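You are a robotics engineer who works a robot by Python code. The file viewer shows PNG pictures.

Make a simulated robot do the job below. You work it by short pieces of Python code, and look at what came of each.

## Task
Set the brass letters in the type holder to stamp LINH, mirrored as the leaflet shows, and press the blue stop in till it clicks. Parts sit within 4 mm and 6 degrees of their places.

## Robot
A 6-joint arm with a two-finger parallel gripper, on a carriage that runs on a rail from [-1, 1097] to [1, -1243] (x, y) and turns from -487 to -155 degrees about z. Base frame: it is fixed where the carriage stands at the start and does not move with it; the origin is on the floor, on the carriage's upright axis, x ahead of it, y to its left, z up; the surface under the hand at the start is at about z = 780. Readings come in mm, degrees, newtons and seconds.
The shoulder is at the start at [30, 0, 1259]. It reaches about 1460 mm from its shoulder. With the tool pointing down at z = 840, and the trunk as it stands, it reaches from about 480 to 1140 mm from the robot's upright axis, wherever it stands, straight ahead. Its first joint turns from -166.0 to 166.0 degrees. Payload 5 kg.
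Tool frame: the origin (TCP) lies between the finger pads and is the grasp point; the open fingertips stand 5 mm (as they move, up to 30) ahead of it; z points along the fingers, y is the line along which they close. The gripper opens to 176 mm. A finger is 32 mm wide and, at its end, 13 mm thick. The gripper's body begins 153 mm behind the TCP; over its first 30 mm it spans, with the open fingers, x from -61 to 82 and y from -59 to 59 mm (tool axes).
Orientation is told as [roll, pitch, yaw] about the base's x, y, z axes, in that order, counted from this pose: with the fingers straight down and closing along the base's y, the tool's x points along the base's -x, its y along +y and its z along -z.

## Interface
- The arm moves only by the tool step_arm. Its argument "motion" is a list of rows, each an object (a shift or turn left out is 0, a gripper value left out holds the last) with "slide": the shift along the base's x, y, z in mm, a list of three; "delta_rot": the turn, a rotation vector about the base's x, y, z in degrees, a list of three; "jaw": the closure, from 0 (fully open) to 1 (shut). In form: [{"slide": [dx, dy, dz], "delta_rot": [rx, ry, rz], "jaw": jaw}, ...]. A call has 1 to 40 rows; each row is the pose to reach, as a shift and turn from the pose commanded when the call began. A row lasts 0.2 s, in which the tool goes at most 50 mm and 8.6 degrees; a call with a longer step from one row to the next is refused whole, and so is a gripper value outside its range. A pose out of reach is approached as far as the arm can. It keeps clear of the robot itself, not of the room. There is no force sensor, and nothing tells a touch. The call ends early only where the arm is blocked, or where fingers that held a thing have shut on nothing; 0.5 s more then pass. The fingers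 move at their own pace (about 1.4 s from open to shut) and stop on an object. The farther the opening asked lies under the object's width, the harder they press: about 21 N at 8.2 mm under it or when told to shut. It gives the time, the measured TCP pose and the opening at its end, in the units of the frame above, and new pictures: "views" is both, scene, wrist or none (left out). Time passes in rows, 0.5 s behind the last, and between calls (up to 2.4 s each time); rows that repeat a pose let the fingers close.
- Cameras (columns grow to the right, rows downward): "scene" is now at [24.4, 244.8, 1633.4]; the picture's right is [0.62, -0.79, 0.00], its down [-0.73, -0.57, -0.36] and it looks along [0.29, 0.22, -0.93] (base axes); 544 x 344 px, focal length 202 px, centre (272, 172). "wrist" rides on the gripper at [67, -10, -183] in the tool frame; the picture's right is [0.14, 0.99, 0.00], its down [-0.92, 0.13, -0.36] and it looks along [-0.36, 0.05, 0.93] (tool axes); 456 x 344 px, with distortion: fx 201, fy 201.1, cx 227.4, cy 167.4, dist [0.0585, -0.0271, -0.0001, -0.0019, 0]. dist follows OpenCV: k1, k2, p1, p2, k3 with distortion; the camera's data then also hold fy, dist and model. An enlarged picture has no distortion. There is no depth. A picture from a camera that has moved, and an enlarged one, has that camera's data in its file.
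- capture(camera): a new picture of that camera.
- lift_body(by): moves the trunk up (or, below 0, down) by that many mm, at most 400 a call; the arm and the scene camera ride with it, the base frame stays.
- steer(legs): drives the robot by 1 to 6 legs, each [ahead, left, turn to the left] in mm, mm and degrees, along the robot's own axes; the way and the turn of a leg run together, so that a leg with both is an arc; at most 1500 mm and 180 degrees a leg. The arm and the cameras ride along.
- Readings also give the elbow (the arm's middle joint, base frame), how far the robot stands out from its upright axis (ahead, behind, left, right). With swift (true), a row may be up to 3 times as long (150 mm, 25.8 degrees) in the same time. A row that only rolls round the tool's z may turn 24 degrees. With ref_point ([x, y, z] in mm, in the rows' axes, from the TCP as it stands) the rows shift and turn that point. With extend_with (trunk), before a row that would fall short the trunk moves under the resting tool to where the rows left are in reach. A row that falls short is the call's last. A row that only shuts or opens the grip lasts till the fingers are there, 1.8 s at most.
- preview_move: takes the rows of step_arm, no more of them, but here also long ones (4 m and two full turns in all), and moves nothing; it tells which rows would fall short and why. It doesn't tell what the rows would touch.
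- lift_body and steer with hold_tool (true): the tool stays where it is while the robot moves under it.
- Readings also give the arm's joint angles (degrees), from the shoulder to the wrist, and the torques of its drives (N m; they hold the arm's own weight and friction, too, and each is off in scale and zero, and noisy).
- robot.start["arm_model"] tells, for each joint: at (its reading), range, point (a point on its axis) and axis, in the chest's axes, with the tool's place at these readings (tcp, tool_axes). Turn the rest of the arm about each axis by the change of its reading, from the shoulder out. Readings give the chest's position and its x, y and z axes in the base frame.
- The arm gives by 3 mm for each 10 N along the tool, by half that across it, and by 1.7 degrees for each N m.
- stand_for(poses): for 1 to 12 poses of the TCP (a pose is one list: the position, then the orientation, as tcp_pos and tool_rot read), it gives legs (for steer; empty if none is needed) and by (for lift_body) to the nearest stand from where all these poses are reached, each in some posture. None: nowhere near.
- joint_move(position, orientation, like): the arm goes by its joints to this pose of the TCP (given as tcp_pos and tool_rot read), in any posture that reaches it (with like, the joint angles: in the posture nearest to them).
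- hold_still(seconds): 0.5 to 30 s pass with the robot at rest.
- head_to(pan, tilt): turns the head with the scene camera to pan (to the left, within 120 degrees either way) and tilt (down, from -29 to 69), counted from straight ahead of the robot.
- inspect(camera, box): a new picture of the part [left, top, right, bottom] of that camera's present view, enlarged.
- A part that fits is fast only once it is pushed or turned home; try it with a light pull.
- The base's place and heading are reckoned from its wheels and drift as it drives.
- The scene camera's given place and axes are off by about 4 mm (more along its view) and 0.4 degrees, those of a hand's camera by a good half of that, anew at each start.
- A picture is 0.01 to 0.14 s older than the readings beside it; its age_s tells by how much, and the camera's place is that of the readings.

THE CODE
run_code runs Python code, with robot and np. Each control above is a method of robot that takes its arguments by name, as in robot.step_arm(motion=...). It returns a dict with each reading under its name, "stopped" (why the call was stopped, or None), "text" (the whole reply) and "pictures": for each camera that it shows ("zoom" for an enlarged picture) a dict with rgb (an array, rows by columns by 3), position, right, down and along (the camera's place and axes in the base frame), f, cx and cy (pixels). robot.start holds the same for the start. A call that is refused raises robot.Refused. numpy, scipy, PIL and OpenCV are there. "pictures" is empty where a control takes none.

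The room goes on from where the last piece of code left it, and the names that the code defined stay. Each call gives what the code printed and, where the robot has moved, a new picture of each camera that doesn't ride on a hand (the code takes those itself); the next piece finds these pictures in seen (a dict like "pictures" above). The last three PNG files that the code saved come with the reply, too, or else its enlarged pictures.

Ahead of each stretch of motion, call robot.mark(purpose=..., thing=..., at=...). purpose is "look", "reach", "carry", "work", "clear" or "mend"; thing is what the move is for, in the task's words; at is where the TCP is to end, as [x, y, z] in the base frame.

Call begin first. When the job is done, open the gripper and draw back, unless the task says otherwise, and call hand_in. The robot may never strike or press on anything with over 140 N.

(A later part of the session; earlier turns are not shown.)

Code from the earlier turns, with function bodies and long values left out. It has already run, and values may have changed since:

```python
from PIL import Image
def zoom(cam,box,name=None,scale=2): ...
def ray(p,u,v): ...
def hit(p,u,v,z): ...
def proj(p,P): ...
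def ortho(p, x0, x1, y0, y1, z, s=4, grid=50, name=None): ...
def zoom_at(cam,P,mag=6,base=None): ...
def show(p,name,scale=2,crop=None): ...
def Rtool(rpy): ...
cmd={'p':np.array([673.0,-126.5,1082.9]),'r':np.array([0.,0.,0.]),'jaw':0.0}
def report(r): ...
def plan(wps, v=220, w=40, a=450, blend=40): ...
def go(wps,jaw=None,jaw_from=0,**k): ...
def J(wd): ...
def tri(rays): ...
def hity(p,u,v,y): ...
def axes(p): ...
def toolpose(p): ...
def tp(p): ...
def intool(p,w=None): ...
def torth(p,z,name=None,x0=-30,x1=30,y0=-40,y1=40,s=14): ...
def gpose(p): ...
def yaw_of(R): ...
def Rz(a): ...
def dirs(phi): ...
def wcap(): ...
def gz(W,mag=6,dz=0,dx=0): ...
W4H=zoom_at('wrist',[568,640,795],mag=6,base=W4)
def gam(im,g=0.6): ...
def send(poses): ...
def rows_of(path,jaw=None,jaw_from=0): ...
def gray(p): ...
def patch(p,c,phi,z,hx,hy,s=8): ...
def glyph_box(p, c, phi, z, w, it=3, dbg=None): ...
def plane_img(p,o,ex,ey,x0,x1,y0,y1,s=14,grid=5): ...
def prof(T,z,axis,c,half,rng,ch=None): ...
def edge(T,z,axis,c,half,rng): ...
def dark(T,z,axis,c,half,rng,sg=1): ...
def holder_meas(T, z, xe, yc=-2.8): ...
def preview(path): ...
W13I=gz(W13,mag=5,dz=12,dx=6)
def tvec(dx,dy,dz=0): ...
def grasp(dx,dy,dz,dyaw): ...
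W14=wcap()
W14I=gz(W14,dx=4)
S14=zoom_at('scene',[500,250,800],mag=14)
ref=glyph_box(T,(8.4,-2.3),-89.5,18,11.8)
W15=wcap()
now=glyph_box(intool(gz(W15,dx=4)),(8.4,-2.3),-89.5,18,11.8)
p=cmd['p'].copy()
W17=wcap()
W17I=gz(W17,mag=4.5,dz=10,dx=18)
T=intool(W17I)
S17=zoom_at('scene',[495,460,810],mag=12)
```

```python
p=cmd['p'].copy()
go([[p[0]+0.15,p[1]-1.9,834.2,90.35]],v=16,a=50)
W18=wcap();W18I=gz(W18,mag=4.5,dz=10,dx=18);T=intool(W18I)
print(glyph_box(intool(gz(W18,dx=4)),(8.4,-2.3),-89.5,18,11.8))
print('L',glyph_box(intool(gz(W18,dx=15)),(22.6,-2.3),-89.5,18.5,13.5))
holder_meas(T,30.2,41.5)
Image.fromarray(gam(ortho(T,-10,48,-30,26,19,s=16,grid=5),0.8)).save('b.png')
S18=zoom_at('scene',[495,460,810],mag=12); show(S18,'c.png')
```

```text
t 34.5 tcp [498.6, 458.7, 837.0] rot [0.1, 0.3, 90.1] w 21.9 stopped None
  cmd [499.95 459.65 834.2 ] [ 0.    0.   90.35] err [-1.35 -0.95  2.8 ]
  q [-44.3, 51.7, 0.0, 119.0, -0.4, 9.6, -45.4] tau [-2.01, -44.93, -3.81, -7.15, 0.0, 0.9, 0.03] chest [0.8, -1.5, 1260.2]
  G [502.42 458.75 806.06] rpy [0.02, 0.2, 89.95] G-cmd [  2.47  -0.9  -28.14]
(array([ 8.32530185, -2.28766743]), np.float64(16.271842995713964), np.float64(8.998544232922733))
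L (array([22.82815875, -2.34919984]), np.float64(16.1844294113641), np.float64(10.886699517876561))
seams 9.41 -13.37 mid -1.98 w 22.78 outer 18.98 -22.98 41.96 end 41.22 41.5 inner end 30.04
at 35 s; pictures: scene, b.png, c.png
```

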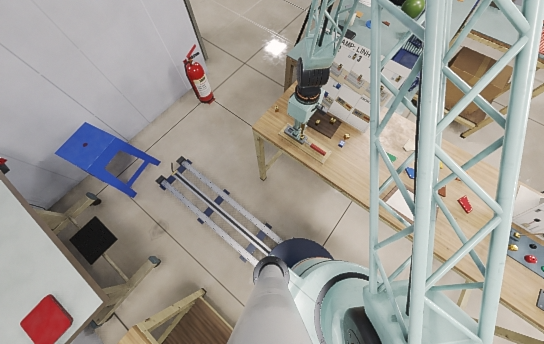

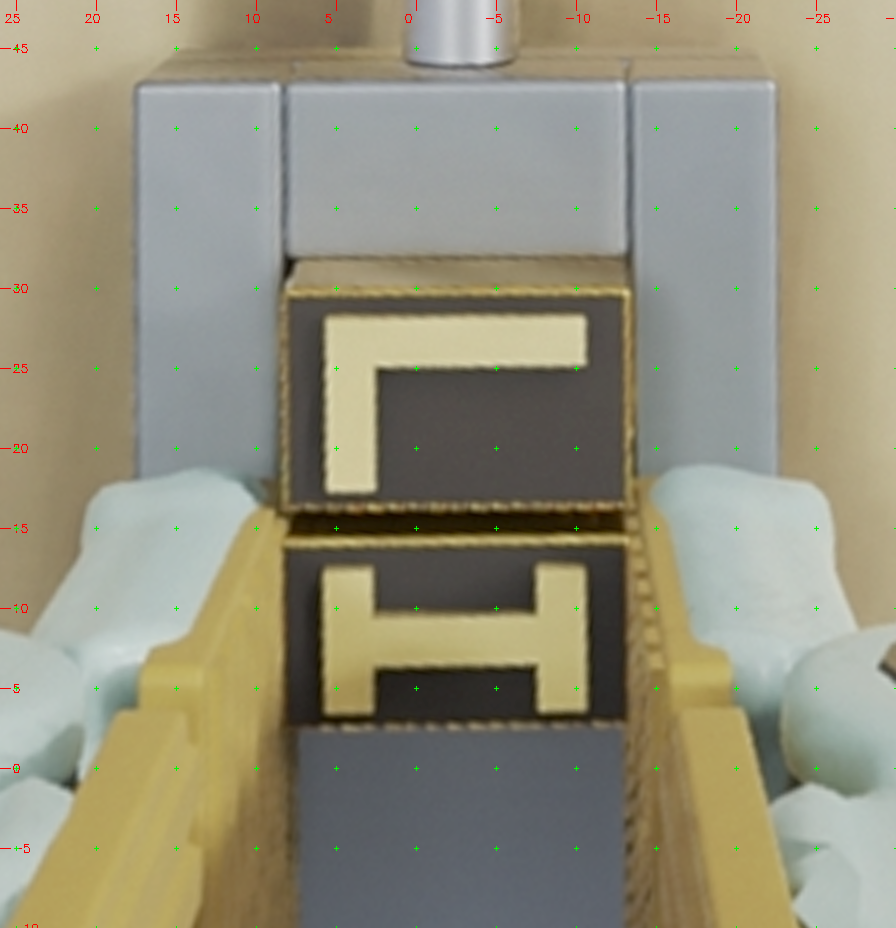

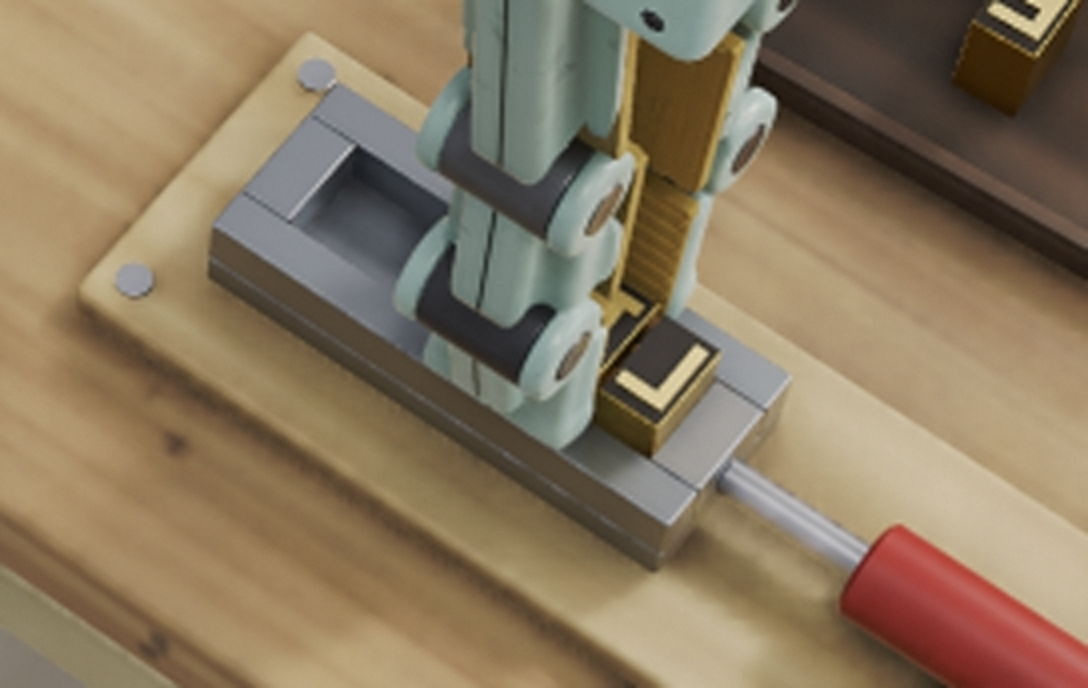

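```python
p=cmd['p']+[0,-0.6,-1.0]
send([(p,[0,0,90.35],None)])
robot.mark(purpose='clear',thing='brass letter I',at=[float(p[0]),float(p[1]),868.0])
send([(p,[0,0,90.35],J(33))])
W19=wcap();W19I=gz(W19,mag=4.5,dz=10,dx=18);T=intool(W19I)
Image.fromarray(gam(ortho(T,-10,48,-30,26,19,s=16,grid=5),0.8)).save('c.png')
robot.mark(purpose='reach',thing='brass letter N',at=[651.0,281.3,819.5])
go([[p[0],p[1],872,89.5],[651,281.3,872,50.5],[651,281.3,840,49.6]],v=150,a=220,blend=18)
W20=wcap();W20N=gz(W20,mag=5,dz=12,dx=6);show(W20N,'a.png',2)
Image.fromarray(gam(ortho(intool(W20N),-20,30,-30,26,40,s=20,grid=5),0.9)).save('b.png')
print(glyph_box(intool(W20N),(7.8,-2.3),-89.5,39.3,18))
```

```text
t 34.9 tcp [498.5, 458.6, 837.0] rot [0.0, -0.1, 90.1] w 21.9 stopped None
  cmd [499.95 459.05 833.2 ] [ 0.    0.   90.35] err [-1.45 -0.45  3.8 ]
  q [-44.3, 51.7, 0.0, 119.2, -0.1, 9.0, -45.7] tau [-1.34, -40.38, -3.25, -4.56, -2.28, 1.8, 1.21] chest [0.4, -1.6, 1260.3]
t 35.8 tcp [498.7, 458.3, 836.8] rot [0.0, -0.1, 90.0] w 34.1 stopped None
  cmd [499.95 459.05 833.2 ] [ 0.    0.   90.35] err [-1.25 -0.75  3.6 ]
  q [-44.3, 51.7, 0.0, 119.3, 0.1, 8.9, -45.9] tau [0.09, -40.96, -3.6, -4.8, -0.29, 1.49, -0.18] chest [0.6, -1.6, 1260.2]
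  G [501.07 459.38 805.88] rpy [-0.08, -0.24, 90.05] G-cmd [  1.12   0.33 -27.32]
t 39.2 tcp [651.2, 280.9, 839.4] rot [0.0, 0.0, 49.5] w 33.2 stopped None
  cmd [651.  281.3 840. ] [ 0.   0.  49.6] err [ 0.2 -0.4 -0.6]
  q [-24.4, 52.0, 0.0, 116.0, -0.5, 11.9, -24.7] tau [-1.4, -45.69, -3.78, -8.42, 0.08, 0.92, 0.16] chest [1.0, -1.5, 1260.1]
  G [653.29 279.68 809.6 ] rpy [-0.09, -0.1, 49.43] G-cmd [  2.29  -1.62 -30.4 ]
(array([ 6.35463729, -2.23415567]), np.float64(16.29847237948396), np.float64(15.047018518518518))
at 39 s; pictures: scene, c.png, a.png, b.png
```

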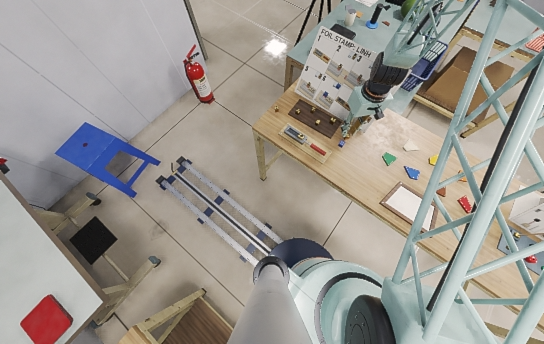

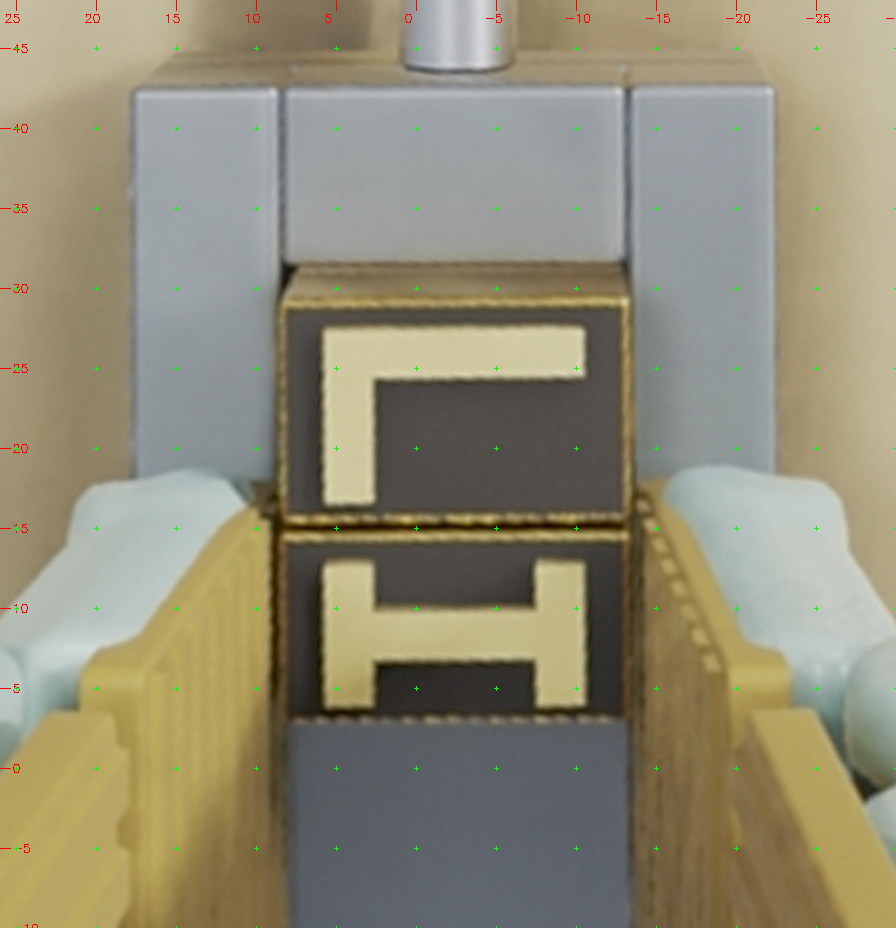

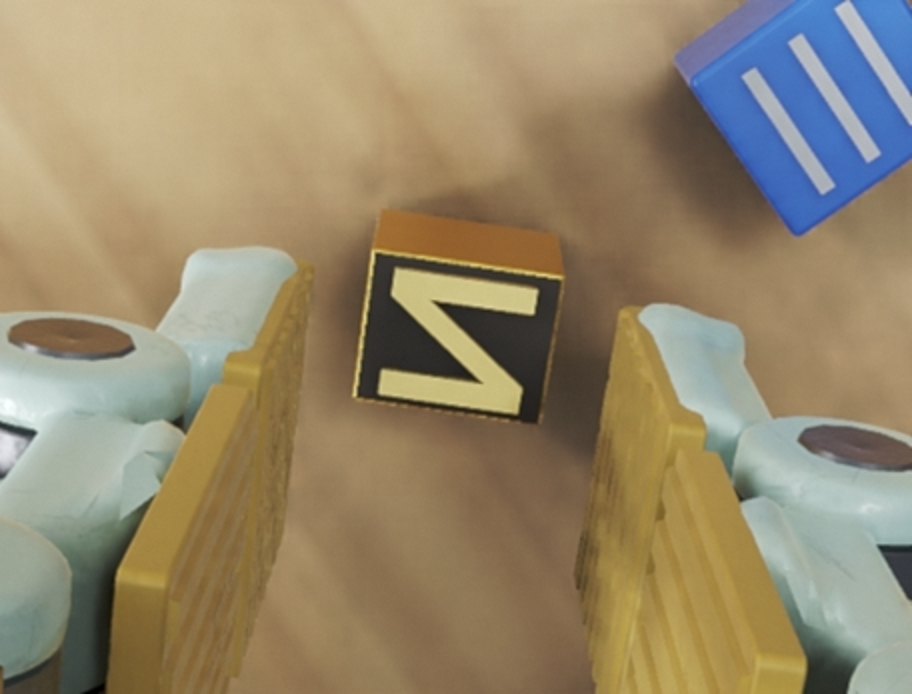

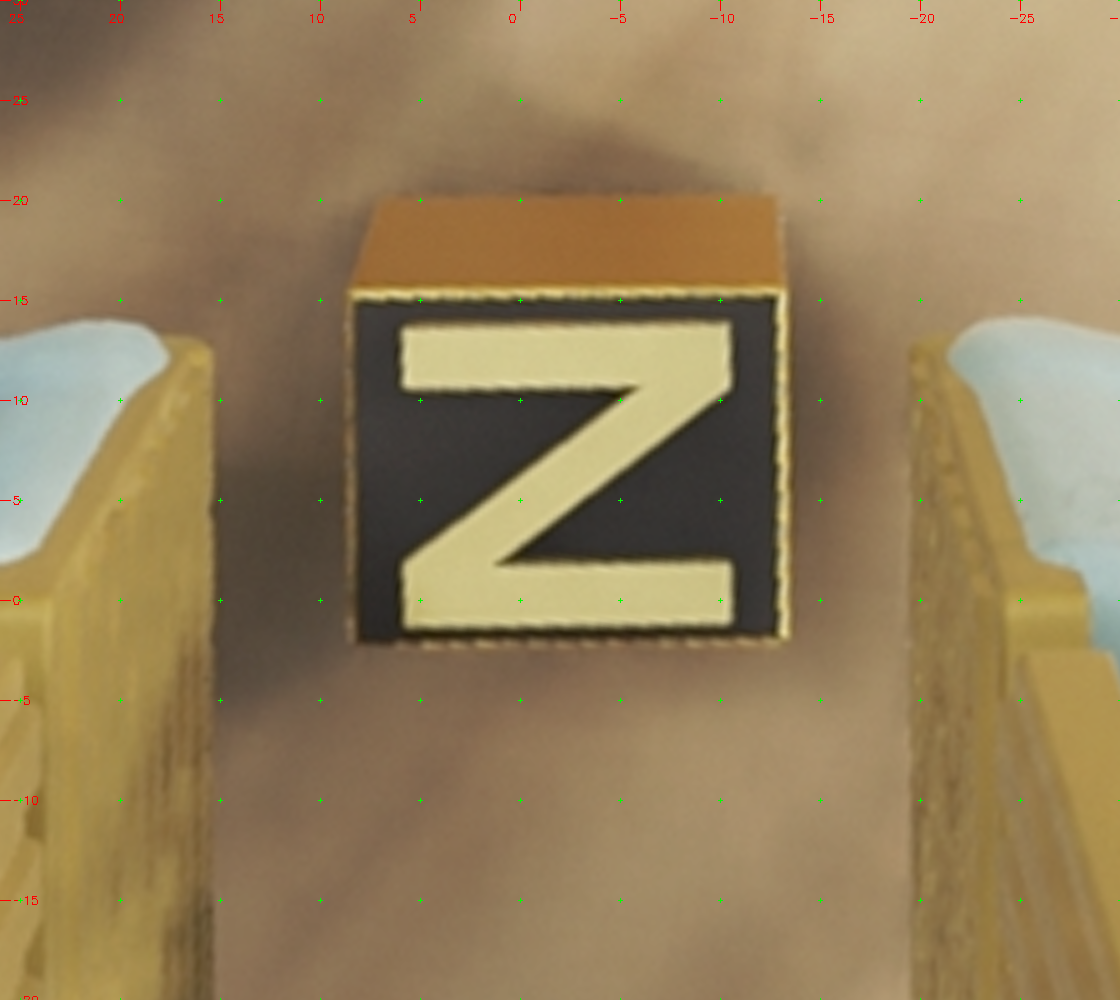

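```python
S20=zoom_at('scene',[495,470,805],mag=11); ortho(S20,465,540,405,545,815.5,s=7,grid=10,name='c.png')
W20S=zoom_at('wrist',[597,275,795],mag=6,base=W20); ortho(W20S,570,625,245,305,800,s=12,grid=5,name='a.png')
grasp(-1.0,0,19.6,0.2)
W21=wcap();T=intool(gz(W21,dx=4))
ref=glyph_box(T,(7.5,-2.3),-89.5,19.2,18);print(ref)
Image.fromarray(gam(ortho(T,-10,30,-25,20,19.9,s=20,grid=5),0.8)).save('b.png')
```

```text
t 41.1 tcp [652.0, 280.8, 820.9] rot [0.0, 0.0, 49.5] w 21.9 stopped None
  cmd [651.65 282.06 820.4 ] [ 0.   0.  49.8] err [ 0.35 -1.26  0.5 ]
  q [-24.4, 53.7, 0.0, 115.5, -0.7, 10.7, -24.6] tau [-0.25, -47.25, -3.3, -7.25, -0.09, 0.63, -0.08] chest [0.8, -1.5, 1260.2]
  G [653.42 280.18 791.18] rpy [-0.07, -0.07, 49.48] G-cmd [  1.77  -1.88 -29.22]
(array([ 7.78278039, -2.31192244]), np.float64(16.188226312460465), np.float64(14.982036316472113))
at 41 s; pictures: scene, c.png, a.png, b.png
```

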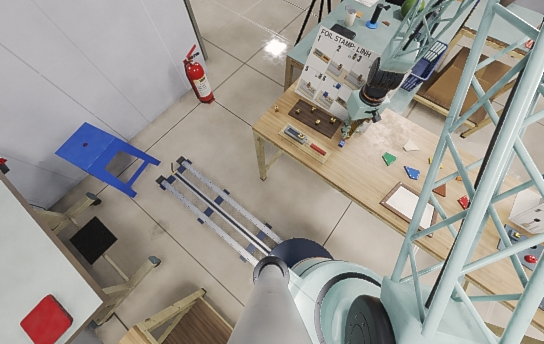

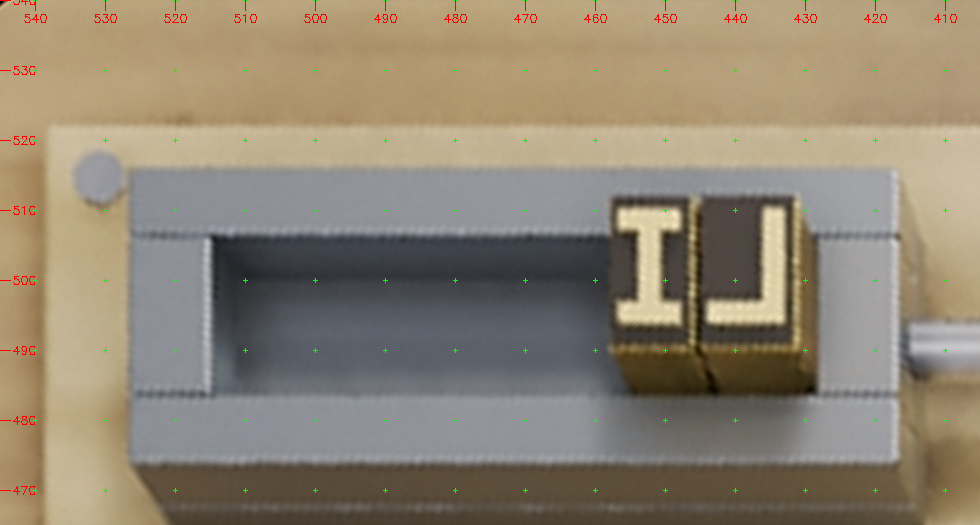

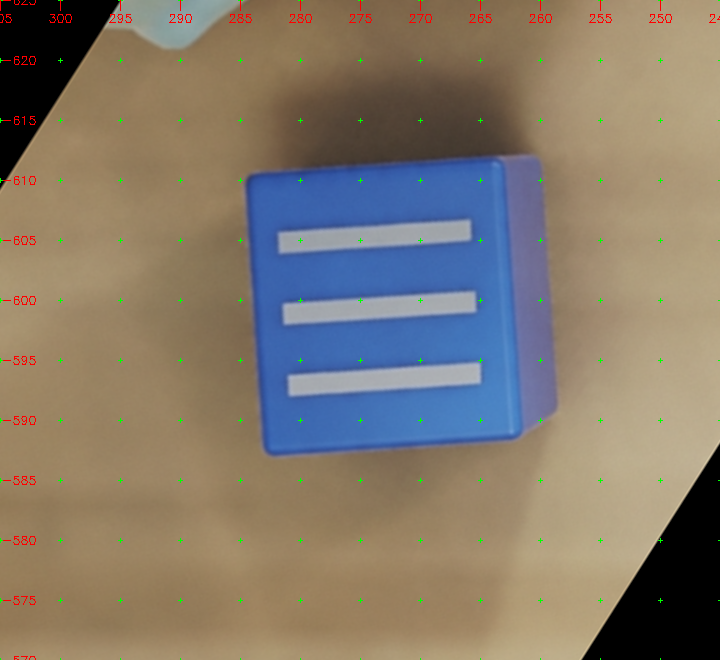

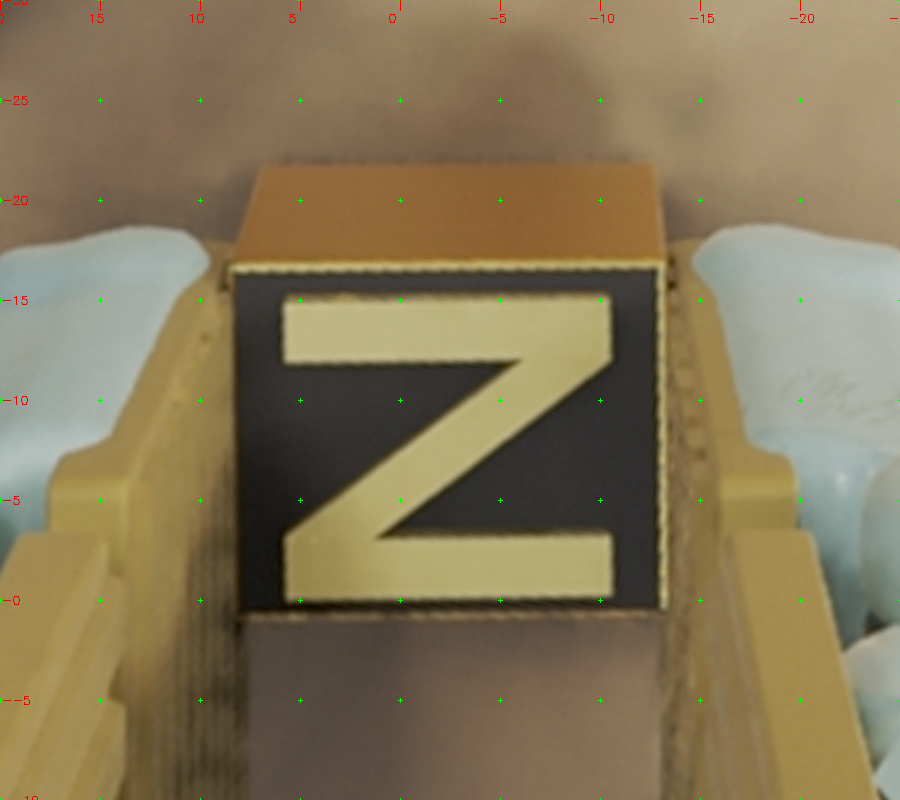

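```python
robot.mark(purpose='carry',thing='brass letter N',at=[499.9,473.3,835.3])
p=cmd['p'].copy()
go([[p[0],p[1],864,51],[499.8,478,864,90.35],[499.8,478,848.5,90.35]],v=80,w=30,a=110,blend=14)
W22=wcap();W22N=gz(W22,mag=3.8,dz=10,dx=25);T=intool(W22N)
print(ref,glyph_box(intool(gz(W22,dx=4)),(7.5,-2.3),-89.5,19.2,18))
holder_meas(intool(gz(W22,dz=15,dx=45)),44.5,59.5)
Image.fromarray(gam(ortho(T,-10,65,-30,26,44.5,s=14,grid=5),0.8)).save('b.png')
S22=zoom_at('scene',[495,470,810],mag=12); show(S22,'c.png')
```

```text
t 46.0 tcp [496.3, 477.9, 849.0] rot [0.0, -0.1, 90.1] w 21.9 stopped None
  cmd [499.8 478.  848.5] [ 0.    0.   90.35] err [-3.5 -0.1  0.5]
  q [-45.6, 50.8, 0.0, 118.0, 0.5, 11.1, -45.0] tau [-1.33, -45.41, -3.52, -7.13, 0.12, 0.81, -0.21] chest [0.8, -1.5, 1260.2]
  G [497.89 477.38 818.97] rpy [-0.09, -0.24, 90.09] G-cmd [ -1.91  -0.62 -29.53]
(array([ 7.78278039, -2.31192244]), np.float64(16.188226312460465), np.float64(14.982036316472113)) (array([ 7.84298108, -2.31822519]), np.float64(16.1702403788766), np.float64(14.95234858920091))
seams 6.85 -16.05 mid -4.6 w 22.9 outer 16.28 -26.0 42.28 end 59.38 59.7 inner end 48.1
at 46 s; pictures: scene, b.png, c.png
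```

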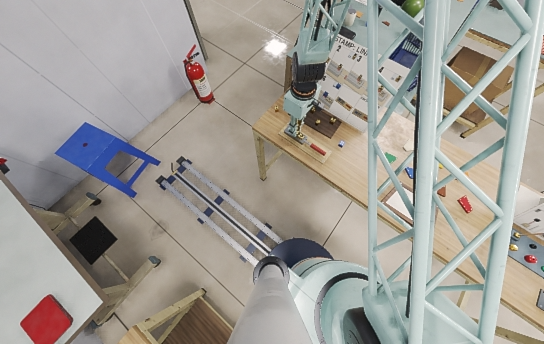

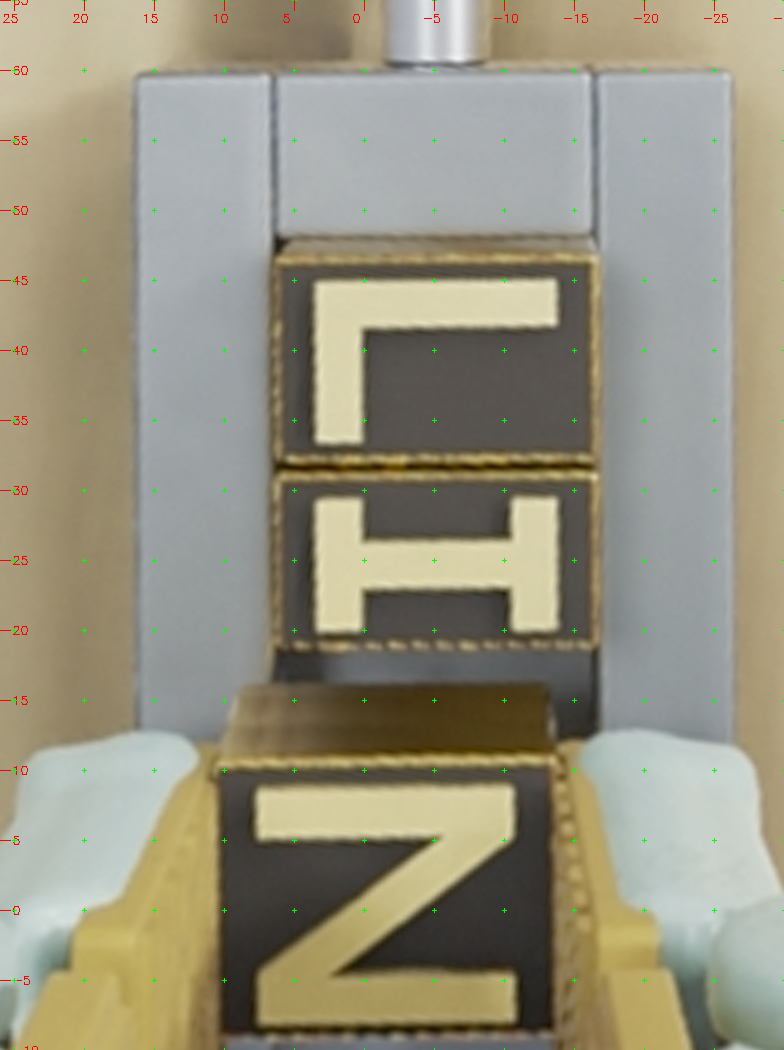

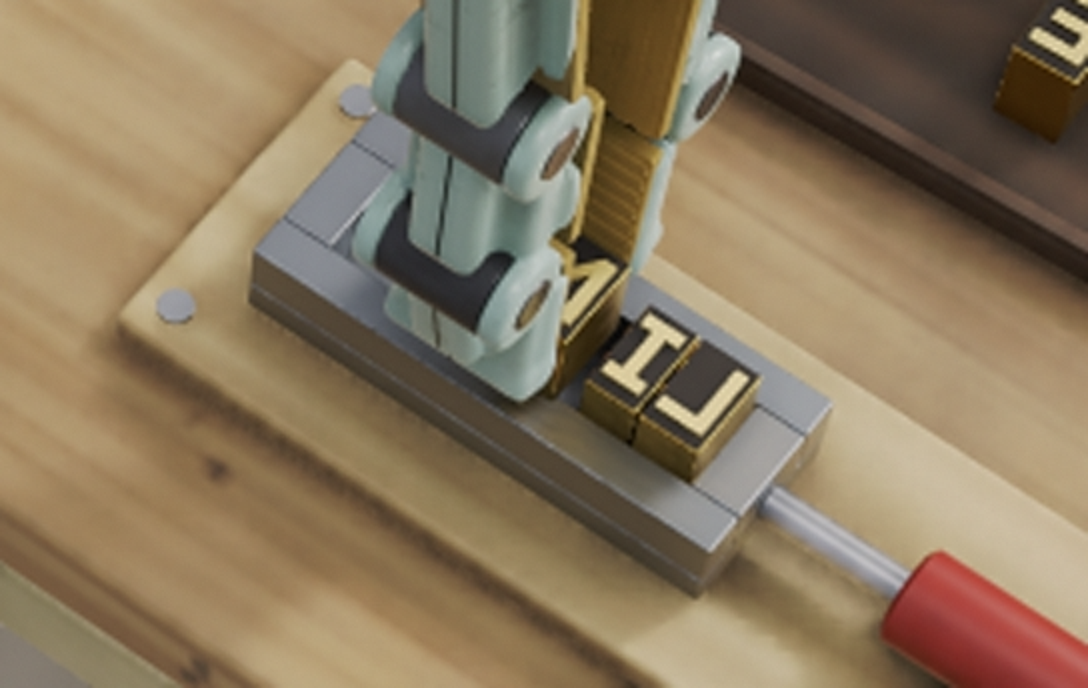

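```python
W22b=wcap()
yc,ie=holder_meas(intool(gz(W22b,dz=15,dx=45)),44.5,59.5,yc=-3.8)
err=-2.3-(yc-0.35)
print('err',err)
p=cmd['p'].copy()
go([[p[0]+0.55*err,p[1]-2.3,p[2]-0.5,90.35]],v=8,a=30)
W23=wcap();holder_meas(intool(gz(W23,dz=15,dx=45)),44,57.2)
W23N=gz(W23,mag=3.8,dz=10,dx=25);T=intool(W23N)
Image.fromarray(gam(ortho(T,-10,65,-30,26,44,s=14,grid=5),0.8)).save('b.png')
```

```text
G [497.89 477.38 818.97] rpy [-0.09, -0.24, 90.09] G-cmd [ -1.91  -0.62 -29.53]
seams 6.61 -16.29 mid -4.84 w 22.9 outer 16.28 -26.0 42.28 end 59.38 59.7 inner end 48.1
err 2.8899999999999997
t 47.0 tcp [499.5, 474.4, 848.9] rot [0.0, -0.1, 90.1] w 21.9 stopped None
  cmd [501.39 475.7  848.  ] [ 0.    0.   90.35] err [-1.89 -1.3   0.9 ]
  q [-45.2, 50.9, 0.0, 118.0, 0.5, 11.1, -45.4] tau [-1.54, -45.15, -3.83, -6.63, -0.13, 0.68, 0.01] chest [0.8, -1.5, 1260.1]
  G [500.61 473.46 818.79] rpy [-0.02, -0.16, 90.17] G-cmd [ -0.78  -2.24 -29.21]
seams 9.37 -13.65 mid -2.14 w 23.02 outer 18.98 -23.38 42.36 end 56.4 56.72 inner end 45.08
at 47 s; pictures: scene, b.png
```

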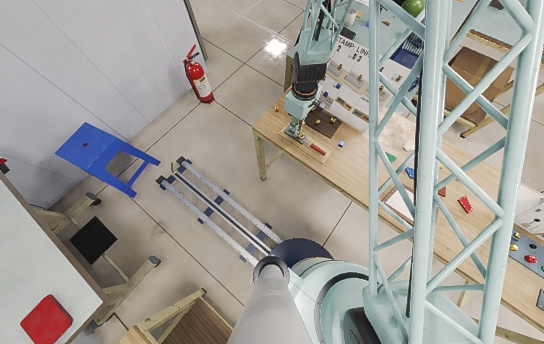

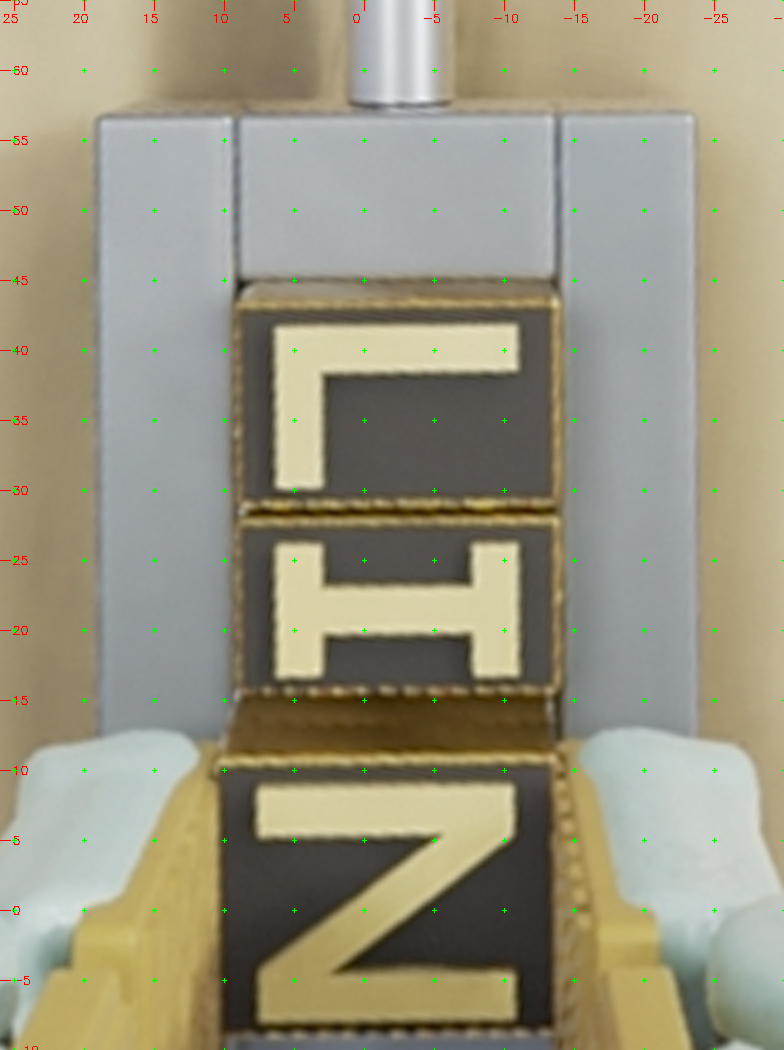

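```python
p=cmd['p'].copy()
go([[p[0],p[1]+0.2,p[2]-6,90.35]],v=16,a=60)
W24=wcap();holder_meas(intool(gz(W24,dz=15,dx=45)),38,56.8)
print(glyph_box(intool(gz(W24,dx=4)),(7.5,-2.3),-89.5,19.2,18))
W24N=gz(W24,mag=3.8,dz=10,dx=25);T=intool(W24N)
Image.fromarray(gam(ortho(T,-10,65,-30,26,38,s=14,grid=5),0.8)).save('b.png')
S24=zoom_at('scene',[495,470,810],mag=12); show(S24,'c.png')
```

```text
t 47.9 tcp [500.1, 473.9, 843.2] rot [0.1, 0.0, 90.1] w 21.9 stopped None
  cmd [501.39 475.9  842.  ] [ 0.    0.   90.35] err [-1.29 -2.    1.2 ]
  q [-45.2, 51.5, 0.0, 117.7, 0.8, 11.0, -45.7] tau [0.59, -47.02, -2.5, -10.3, -0.38, -0.19, -0.06] chest [0.8, -1.5, 1260.1]
  G [501.63 475.15 813.14] rpy [0.19, -0.1, 90.09] G-cmd [  0.24  -0.75 -28.86]
seams 9.93 -13.05 mid -1.56 w 22.98 outer 19.52 -22.76 42.28 end 57.08 57.4 inner end 45.8
(array([ 7.85570821, -2.31863826]), np.float64(16.177533030459067), np.float64(14.96891025251297))
at 48 s; pictures: scene, b.png, c.png
```

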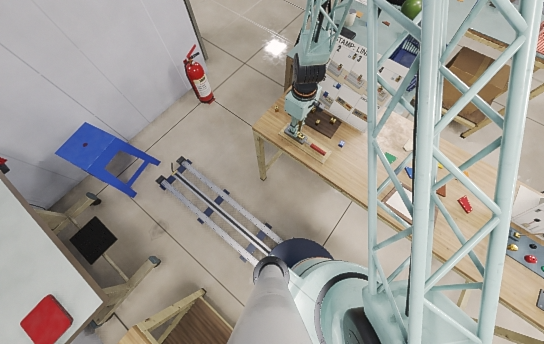

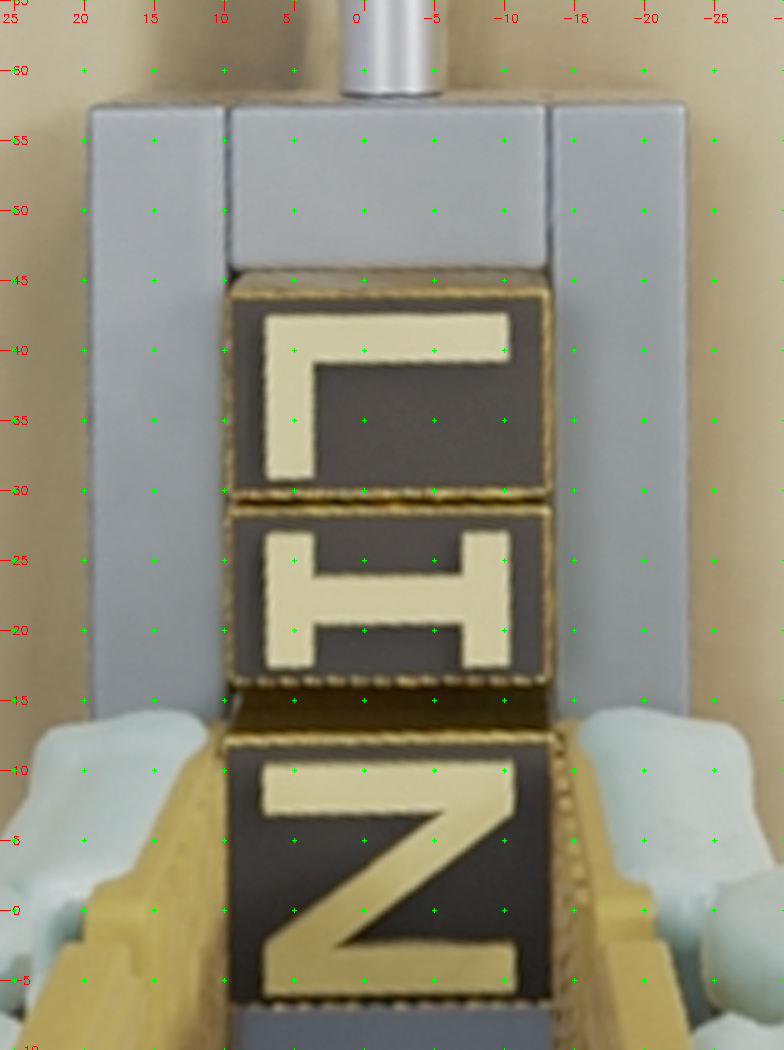

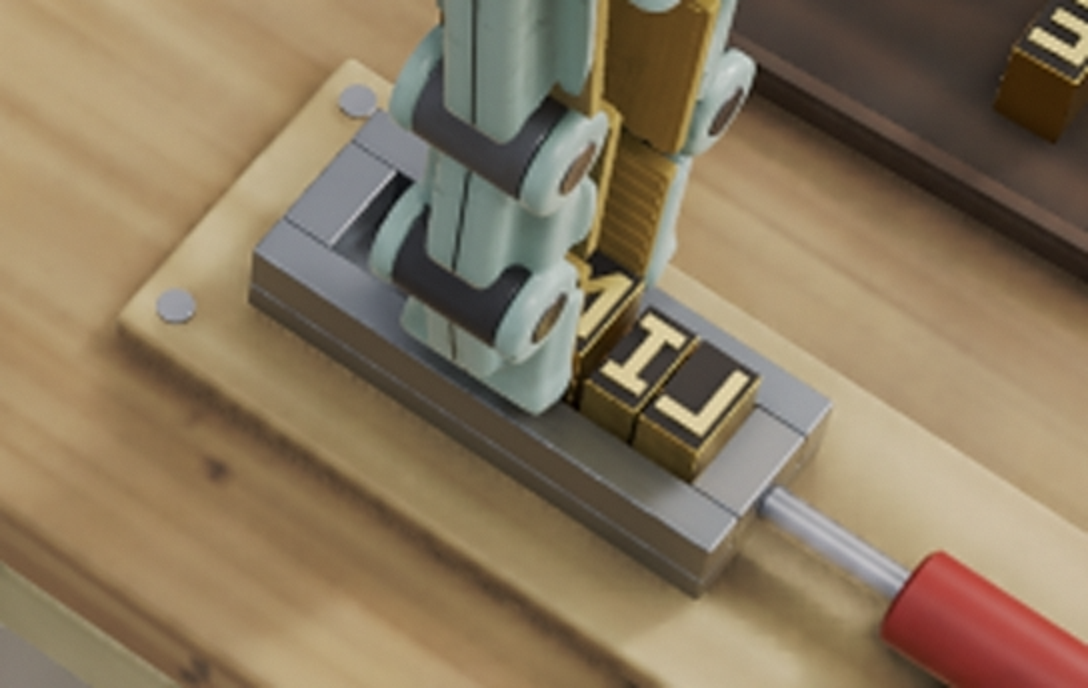

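```python
p=cmd['p'].copy()
go([[p[0]-1.0,p[1]-1.8,835.6,90.35]],v=14,a=50)
W25=wcap();holder_meas(intool(gz(W25,dz=5,dx=45)),31.6,55.6)
print(glyph_box(intool(gz(W25,dx=4)),(7.5,-2.3),-89.5,19.2,18))
print('I',glyph_box(intool(gz(W25,dx=15)),(23,-2.3),-89.5,19.2,11.8))
W25N=gz(W25,mag=3.8,dz=0,dx=25);T=intool(W25N)
Image.fromarray(gam(ortho(T,-10,65,-30,26,20.4,s=14,grid=5),0.8)).save('b.png')
S25=zoom_at('scene',[495,470,810],mag=12); show(S25,'c.png')
```

```text
t 48.9 tcp [500.9, 473.3, 837.4] rot [0.0, -0.2, 90.2] w 21.9 stopped None
  cmd [500.39 474.1  835.6 ] [ 0.    0.   90.35] err [ 0.51 -0.8   1.8 ]
  q [-45.1, 51.9, 0.0, 118.0, 0.6, 10.0, -45.6] tau [-1.58, -44.86, -3.11, -8.14, -0.49, 1.14, 0.2] chest [0.9, -1.6, 1260.2]
  G [501.04 472.52 806.1 ] rpy [0.01, -0.17, 90.06] G-cmd [  0.65  -1.58 -29.5 ]
seams 9.77 -13.17 mid -1.7 w 22.94 outer 19.38 -22.9 42.28 end 54.76 55.16 inner end 43.52
(array([ 7.82050394, -2.30965133]), np.float64(16.15894838709677), np.float64(14.955484506728274))
I (array([22.76220473, -2.198972  ]), np.float64(16.20442071785552), np.float64(8.908316725659178))
at 49 s; pictures: scene, b.png, c.png
```

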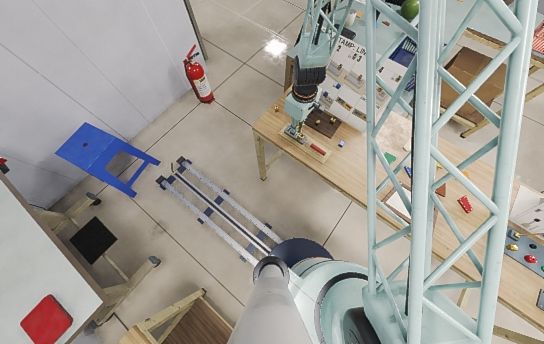

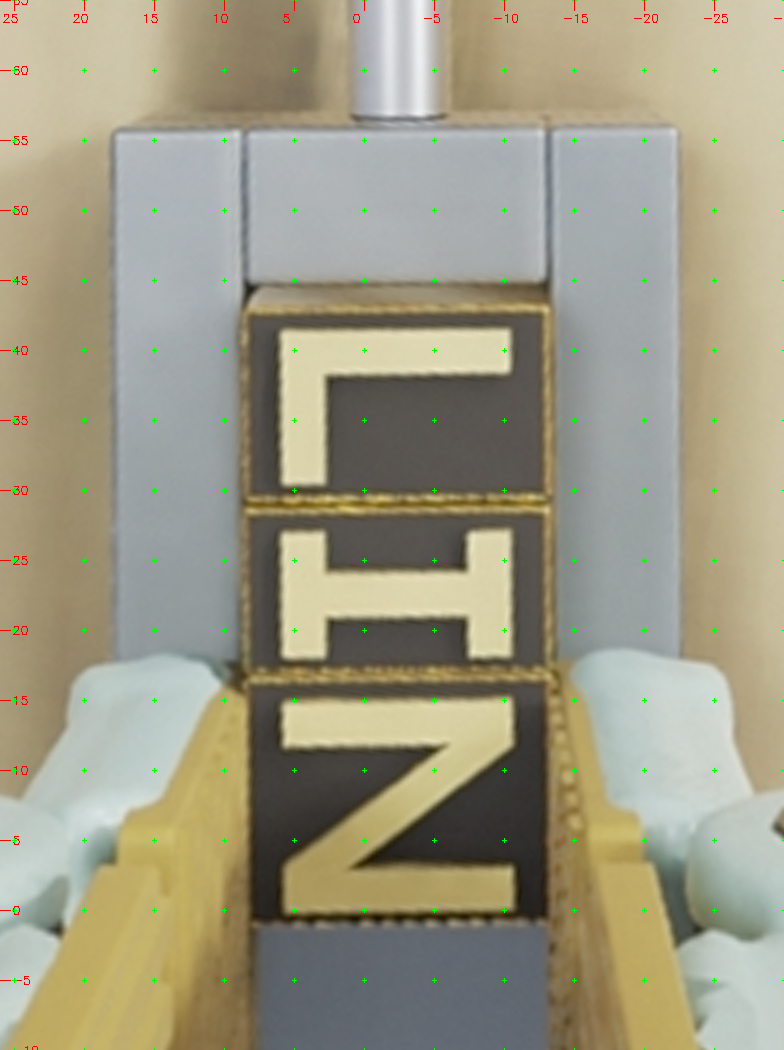

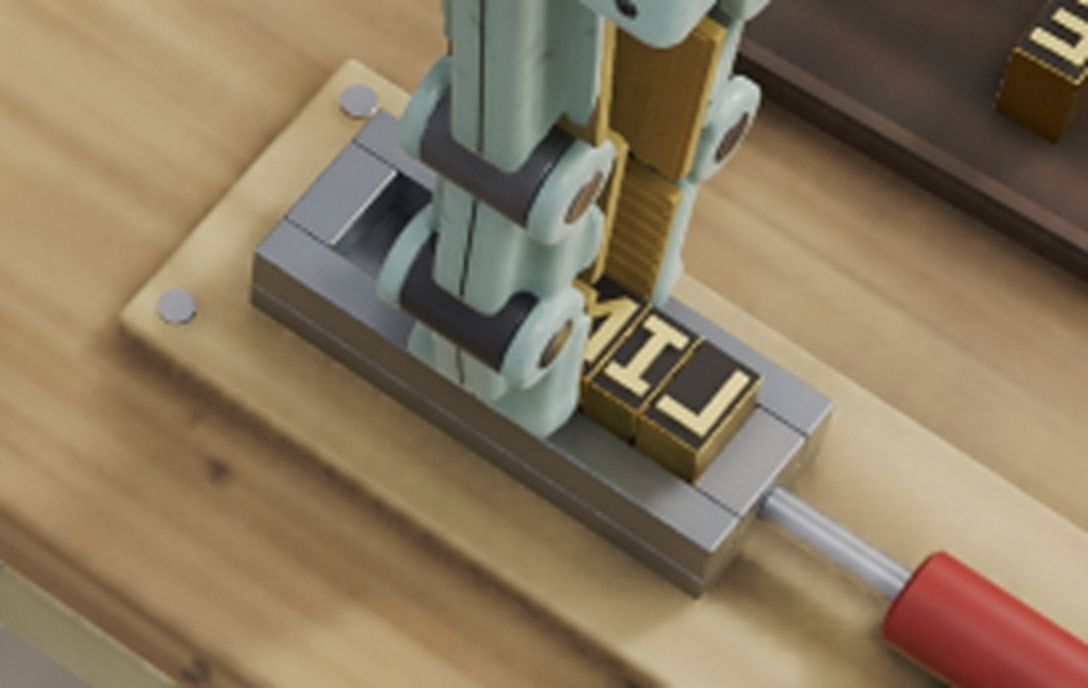

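```python
dbg=[];print(glyph_box(W4H,(567.6,639.5),47,802.7,16.3,dbg=dbg)); show(dbg[0],'c.png')
p=cmd['p'].copy()
robot.mark(purpose='clear',thing='brass letter N',at=[float(p[0]),float(p[1]),868.0])
send([(p,[0,0,90.35],J(33))])
robot.mark(purpose='reach',thing='brass letter H',at=[559.2,645.4,820.5])
go([[p[0],p[1],870,91.5],[559.2,645.4,870,136],[559.2,645.4,840,137.4]],v=150,a=220,blend=17)
W26=wcap();W26H=gz(W26,mag=5,dz=12,dx=6)
Image.fromarray(gam(ortho(intool(W26H),-20,30,-30,26,39,s=20,grid=5),0.9)).save('b.png')
print(glyph_box(intool(W26H),(8.8,-2.3),-89.5,38.3,16.3))
S26=zoom_at('scene',[495,470,805],mag=11); ortho(S26,465,540,405,545,815.5,s=7,grid=10,name='a.png');
```

```text
(array([570.31314545, 637.87110317]), np.float64(16.14326081976976), np.float64(14.26974279835391))
t 49.7 tcp [500.6, 473.2, 837.9] rot [0.0, 0.0, 90.1] w 32.6 stopped None
  cmd [500.39 474.1  835.6 ] [ 0.    0.   90.35] err [ 0.21 -0.9   2.3 ]
  q [-45.1, 51.9, 0.0, 117.9, 0.2, 10.2, -45.1] tau [-1.1, -44.84, -3.05, -7.95, 0.04, 0.39, -0.02] chest [0.8, -1.6, 1260.2]
t 52.4 tcp [558.9, 641.6, 840.9] rot [0.1, 0.0, 137.2] w 33.4 stopped None
  cmd [559.2 645.4 840. ] [  0.    0.  137.4] err [-0.3 -3.8  0.9]
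  q [-50.6, 57.6, 0.0, 94.5, 0.0, 27.9, -86.6] tau [-2.6, -53.57, -3.32, -14.45, -0.14, 0.88, -0.08] chest [0.9, -1.6, 1260.1]
  G [559.17 644.71 811.61] rpy [-0.03, -0.02, 137.19] G-cmd [ -0.03  -0.69 -28.39]
(array([10.36953848, -4.65088592]), np.float64(16.07156862745098), np.float64(13.928308744644037))
at 52 s; pictures: scene, c.png, b.png, a.png
```

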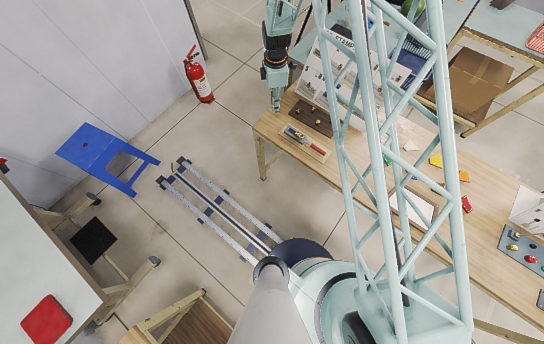

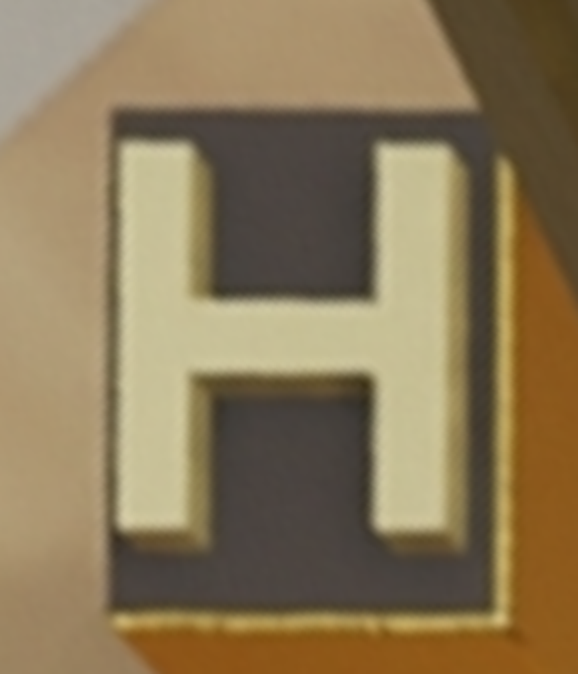

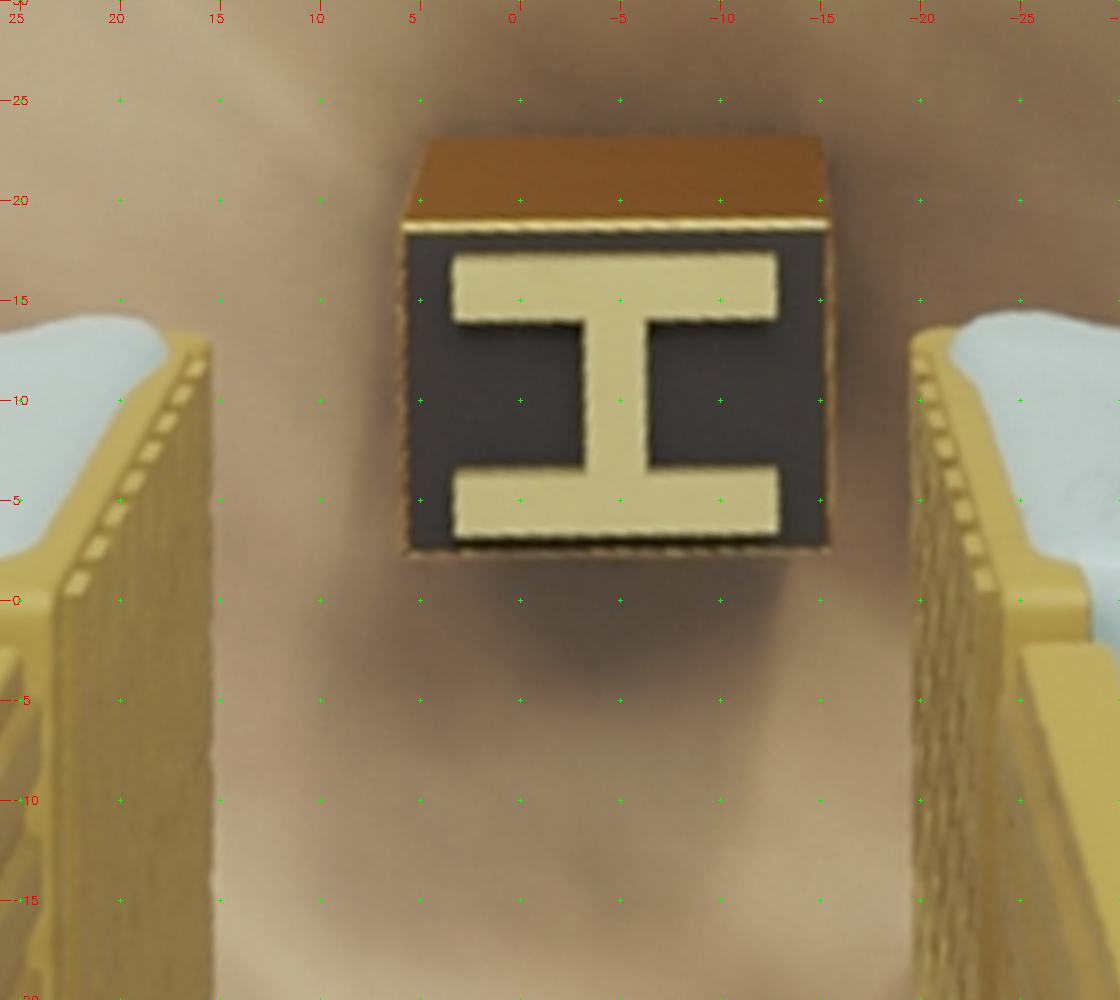

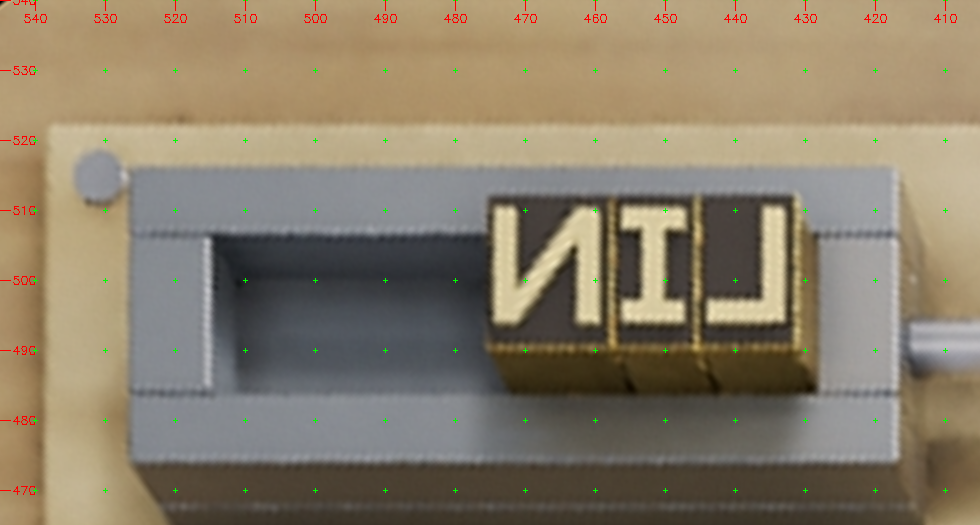

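```python
grasp(1.2,-1.9,20.0,0.0)
W27=wcap();T=intool(gz(W27,dx=4))
ref=glyph_box(T,(8.5,-2.3),-89.5,19.2,17);print(ref)
Image.fromarray(gam(ortho(T,-10,30,-25,20,19.9,s=20,grid=5),0.8)).save('b.png')
```

```text
t 54.6 tcp [560.7, 644.1, 822.3] rot [-0.1, 0.0, 137.1] w 22.0 stopped None
  cmd [561.37 645.99 820.  ] [  0.    0.  137.4] err [-0.67 -1.89  2.3 ]
  q [-50.5, 59.2, 0.0, 93.9, 0.0, 26.8, -86.6] tau [-0.63, -50.96, -4.12, -14.27, -0.05, 0.79, 0.0] chest [0.8, -1.5, 1260.2]
  G [562.61 646.01 792.09] rpy [-0.16, -0.1, 137.14] G-cmd [  1.24   0.03 -27.91]
(array([ 8.55506063, -2.31139447]), np.float64(16.11724022770398), np.float64(13.991972108430371))
at 55 s; pictures: scene, b.png
```

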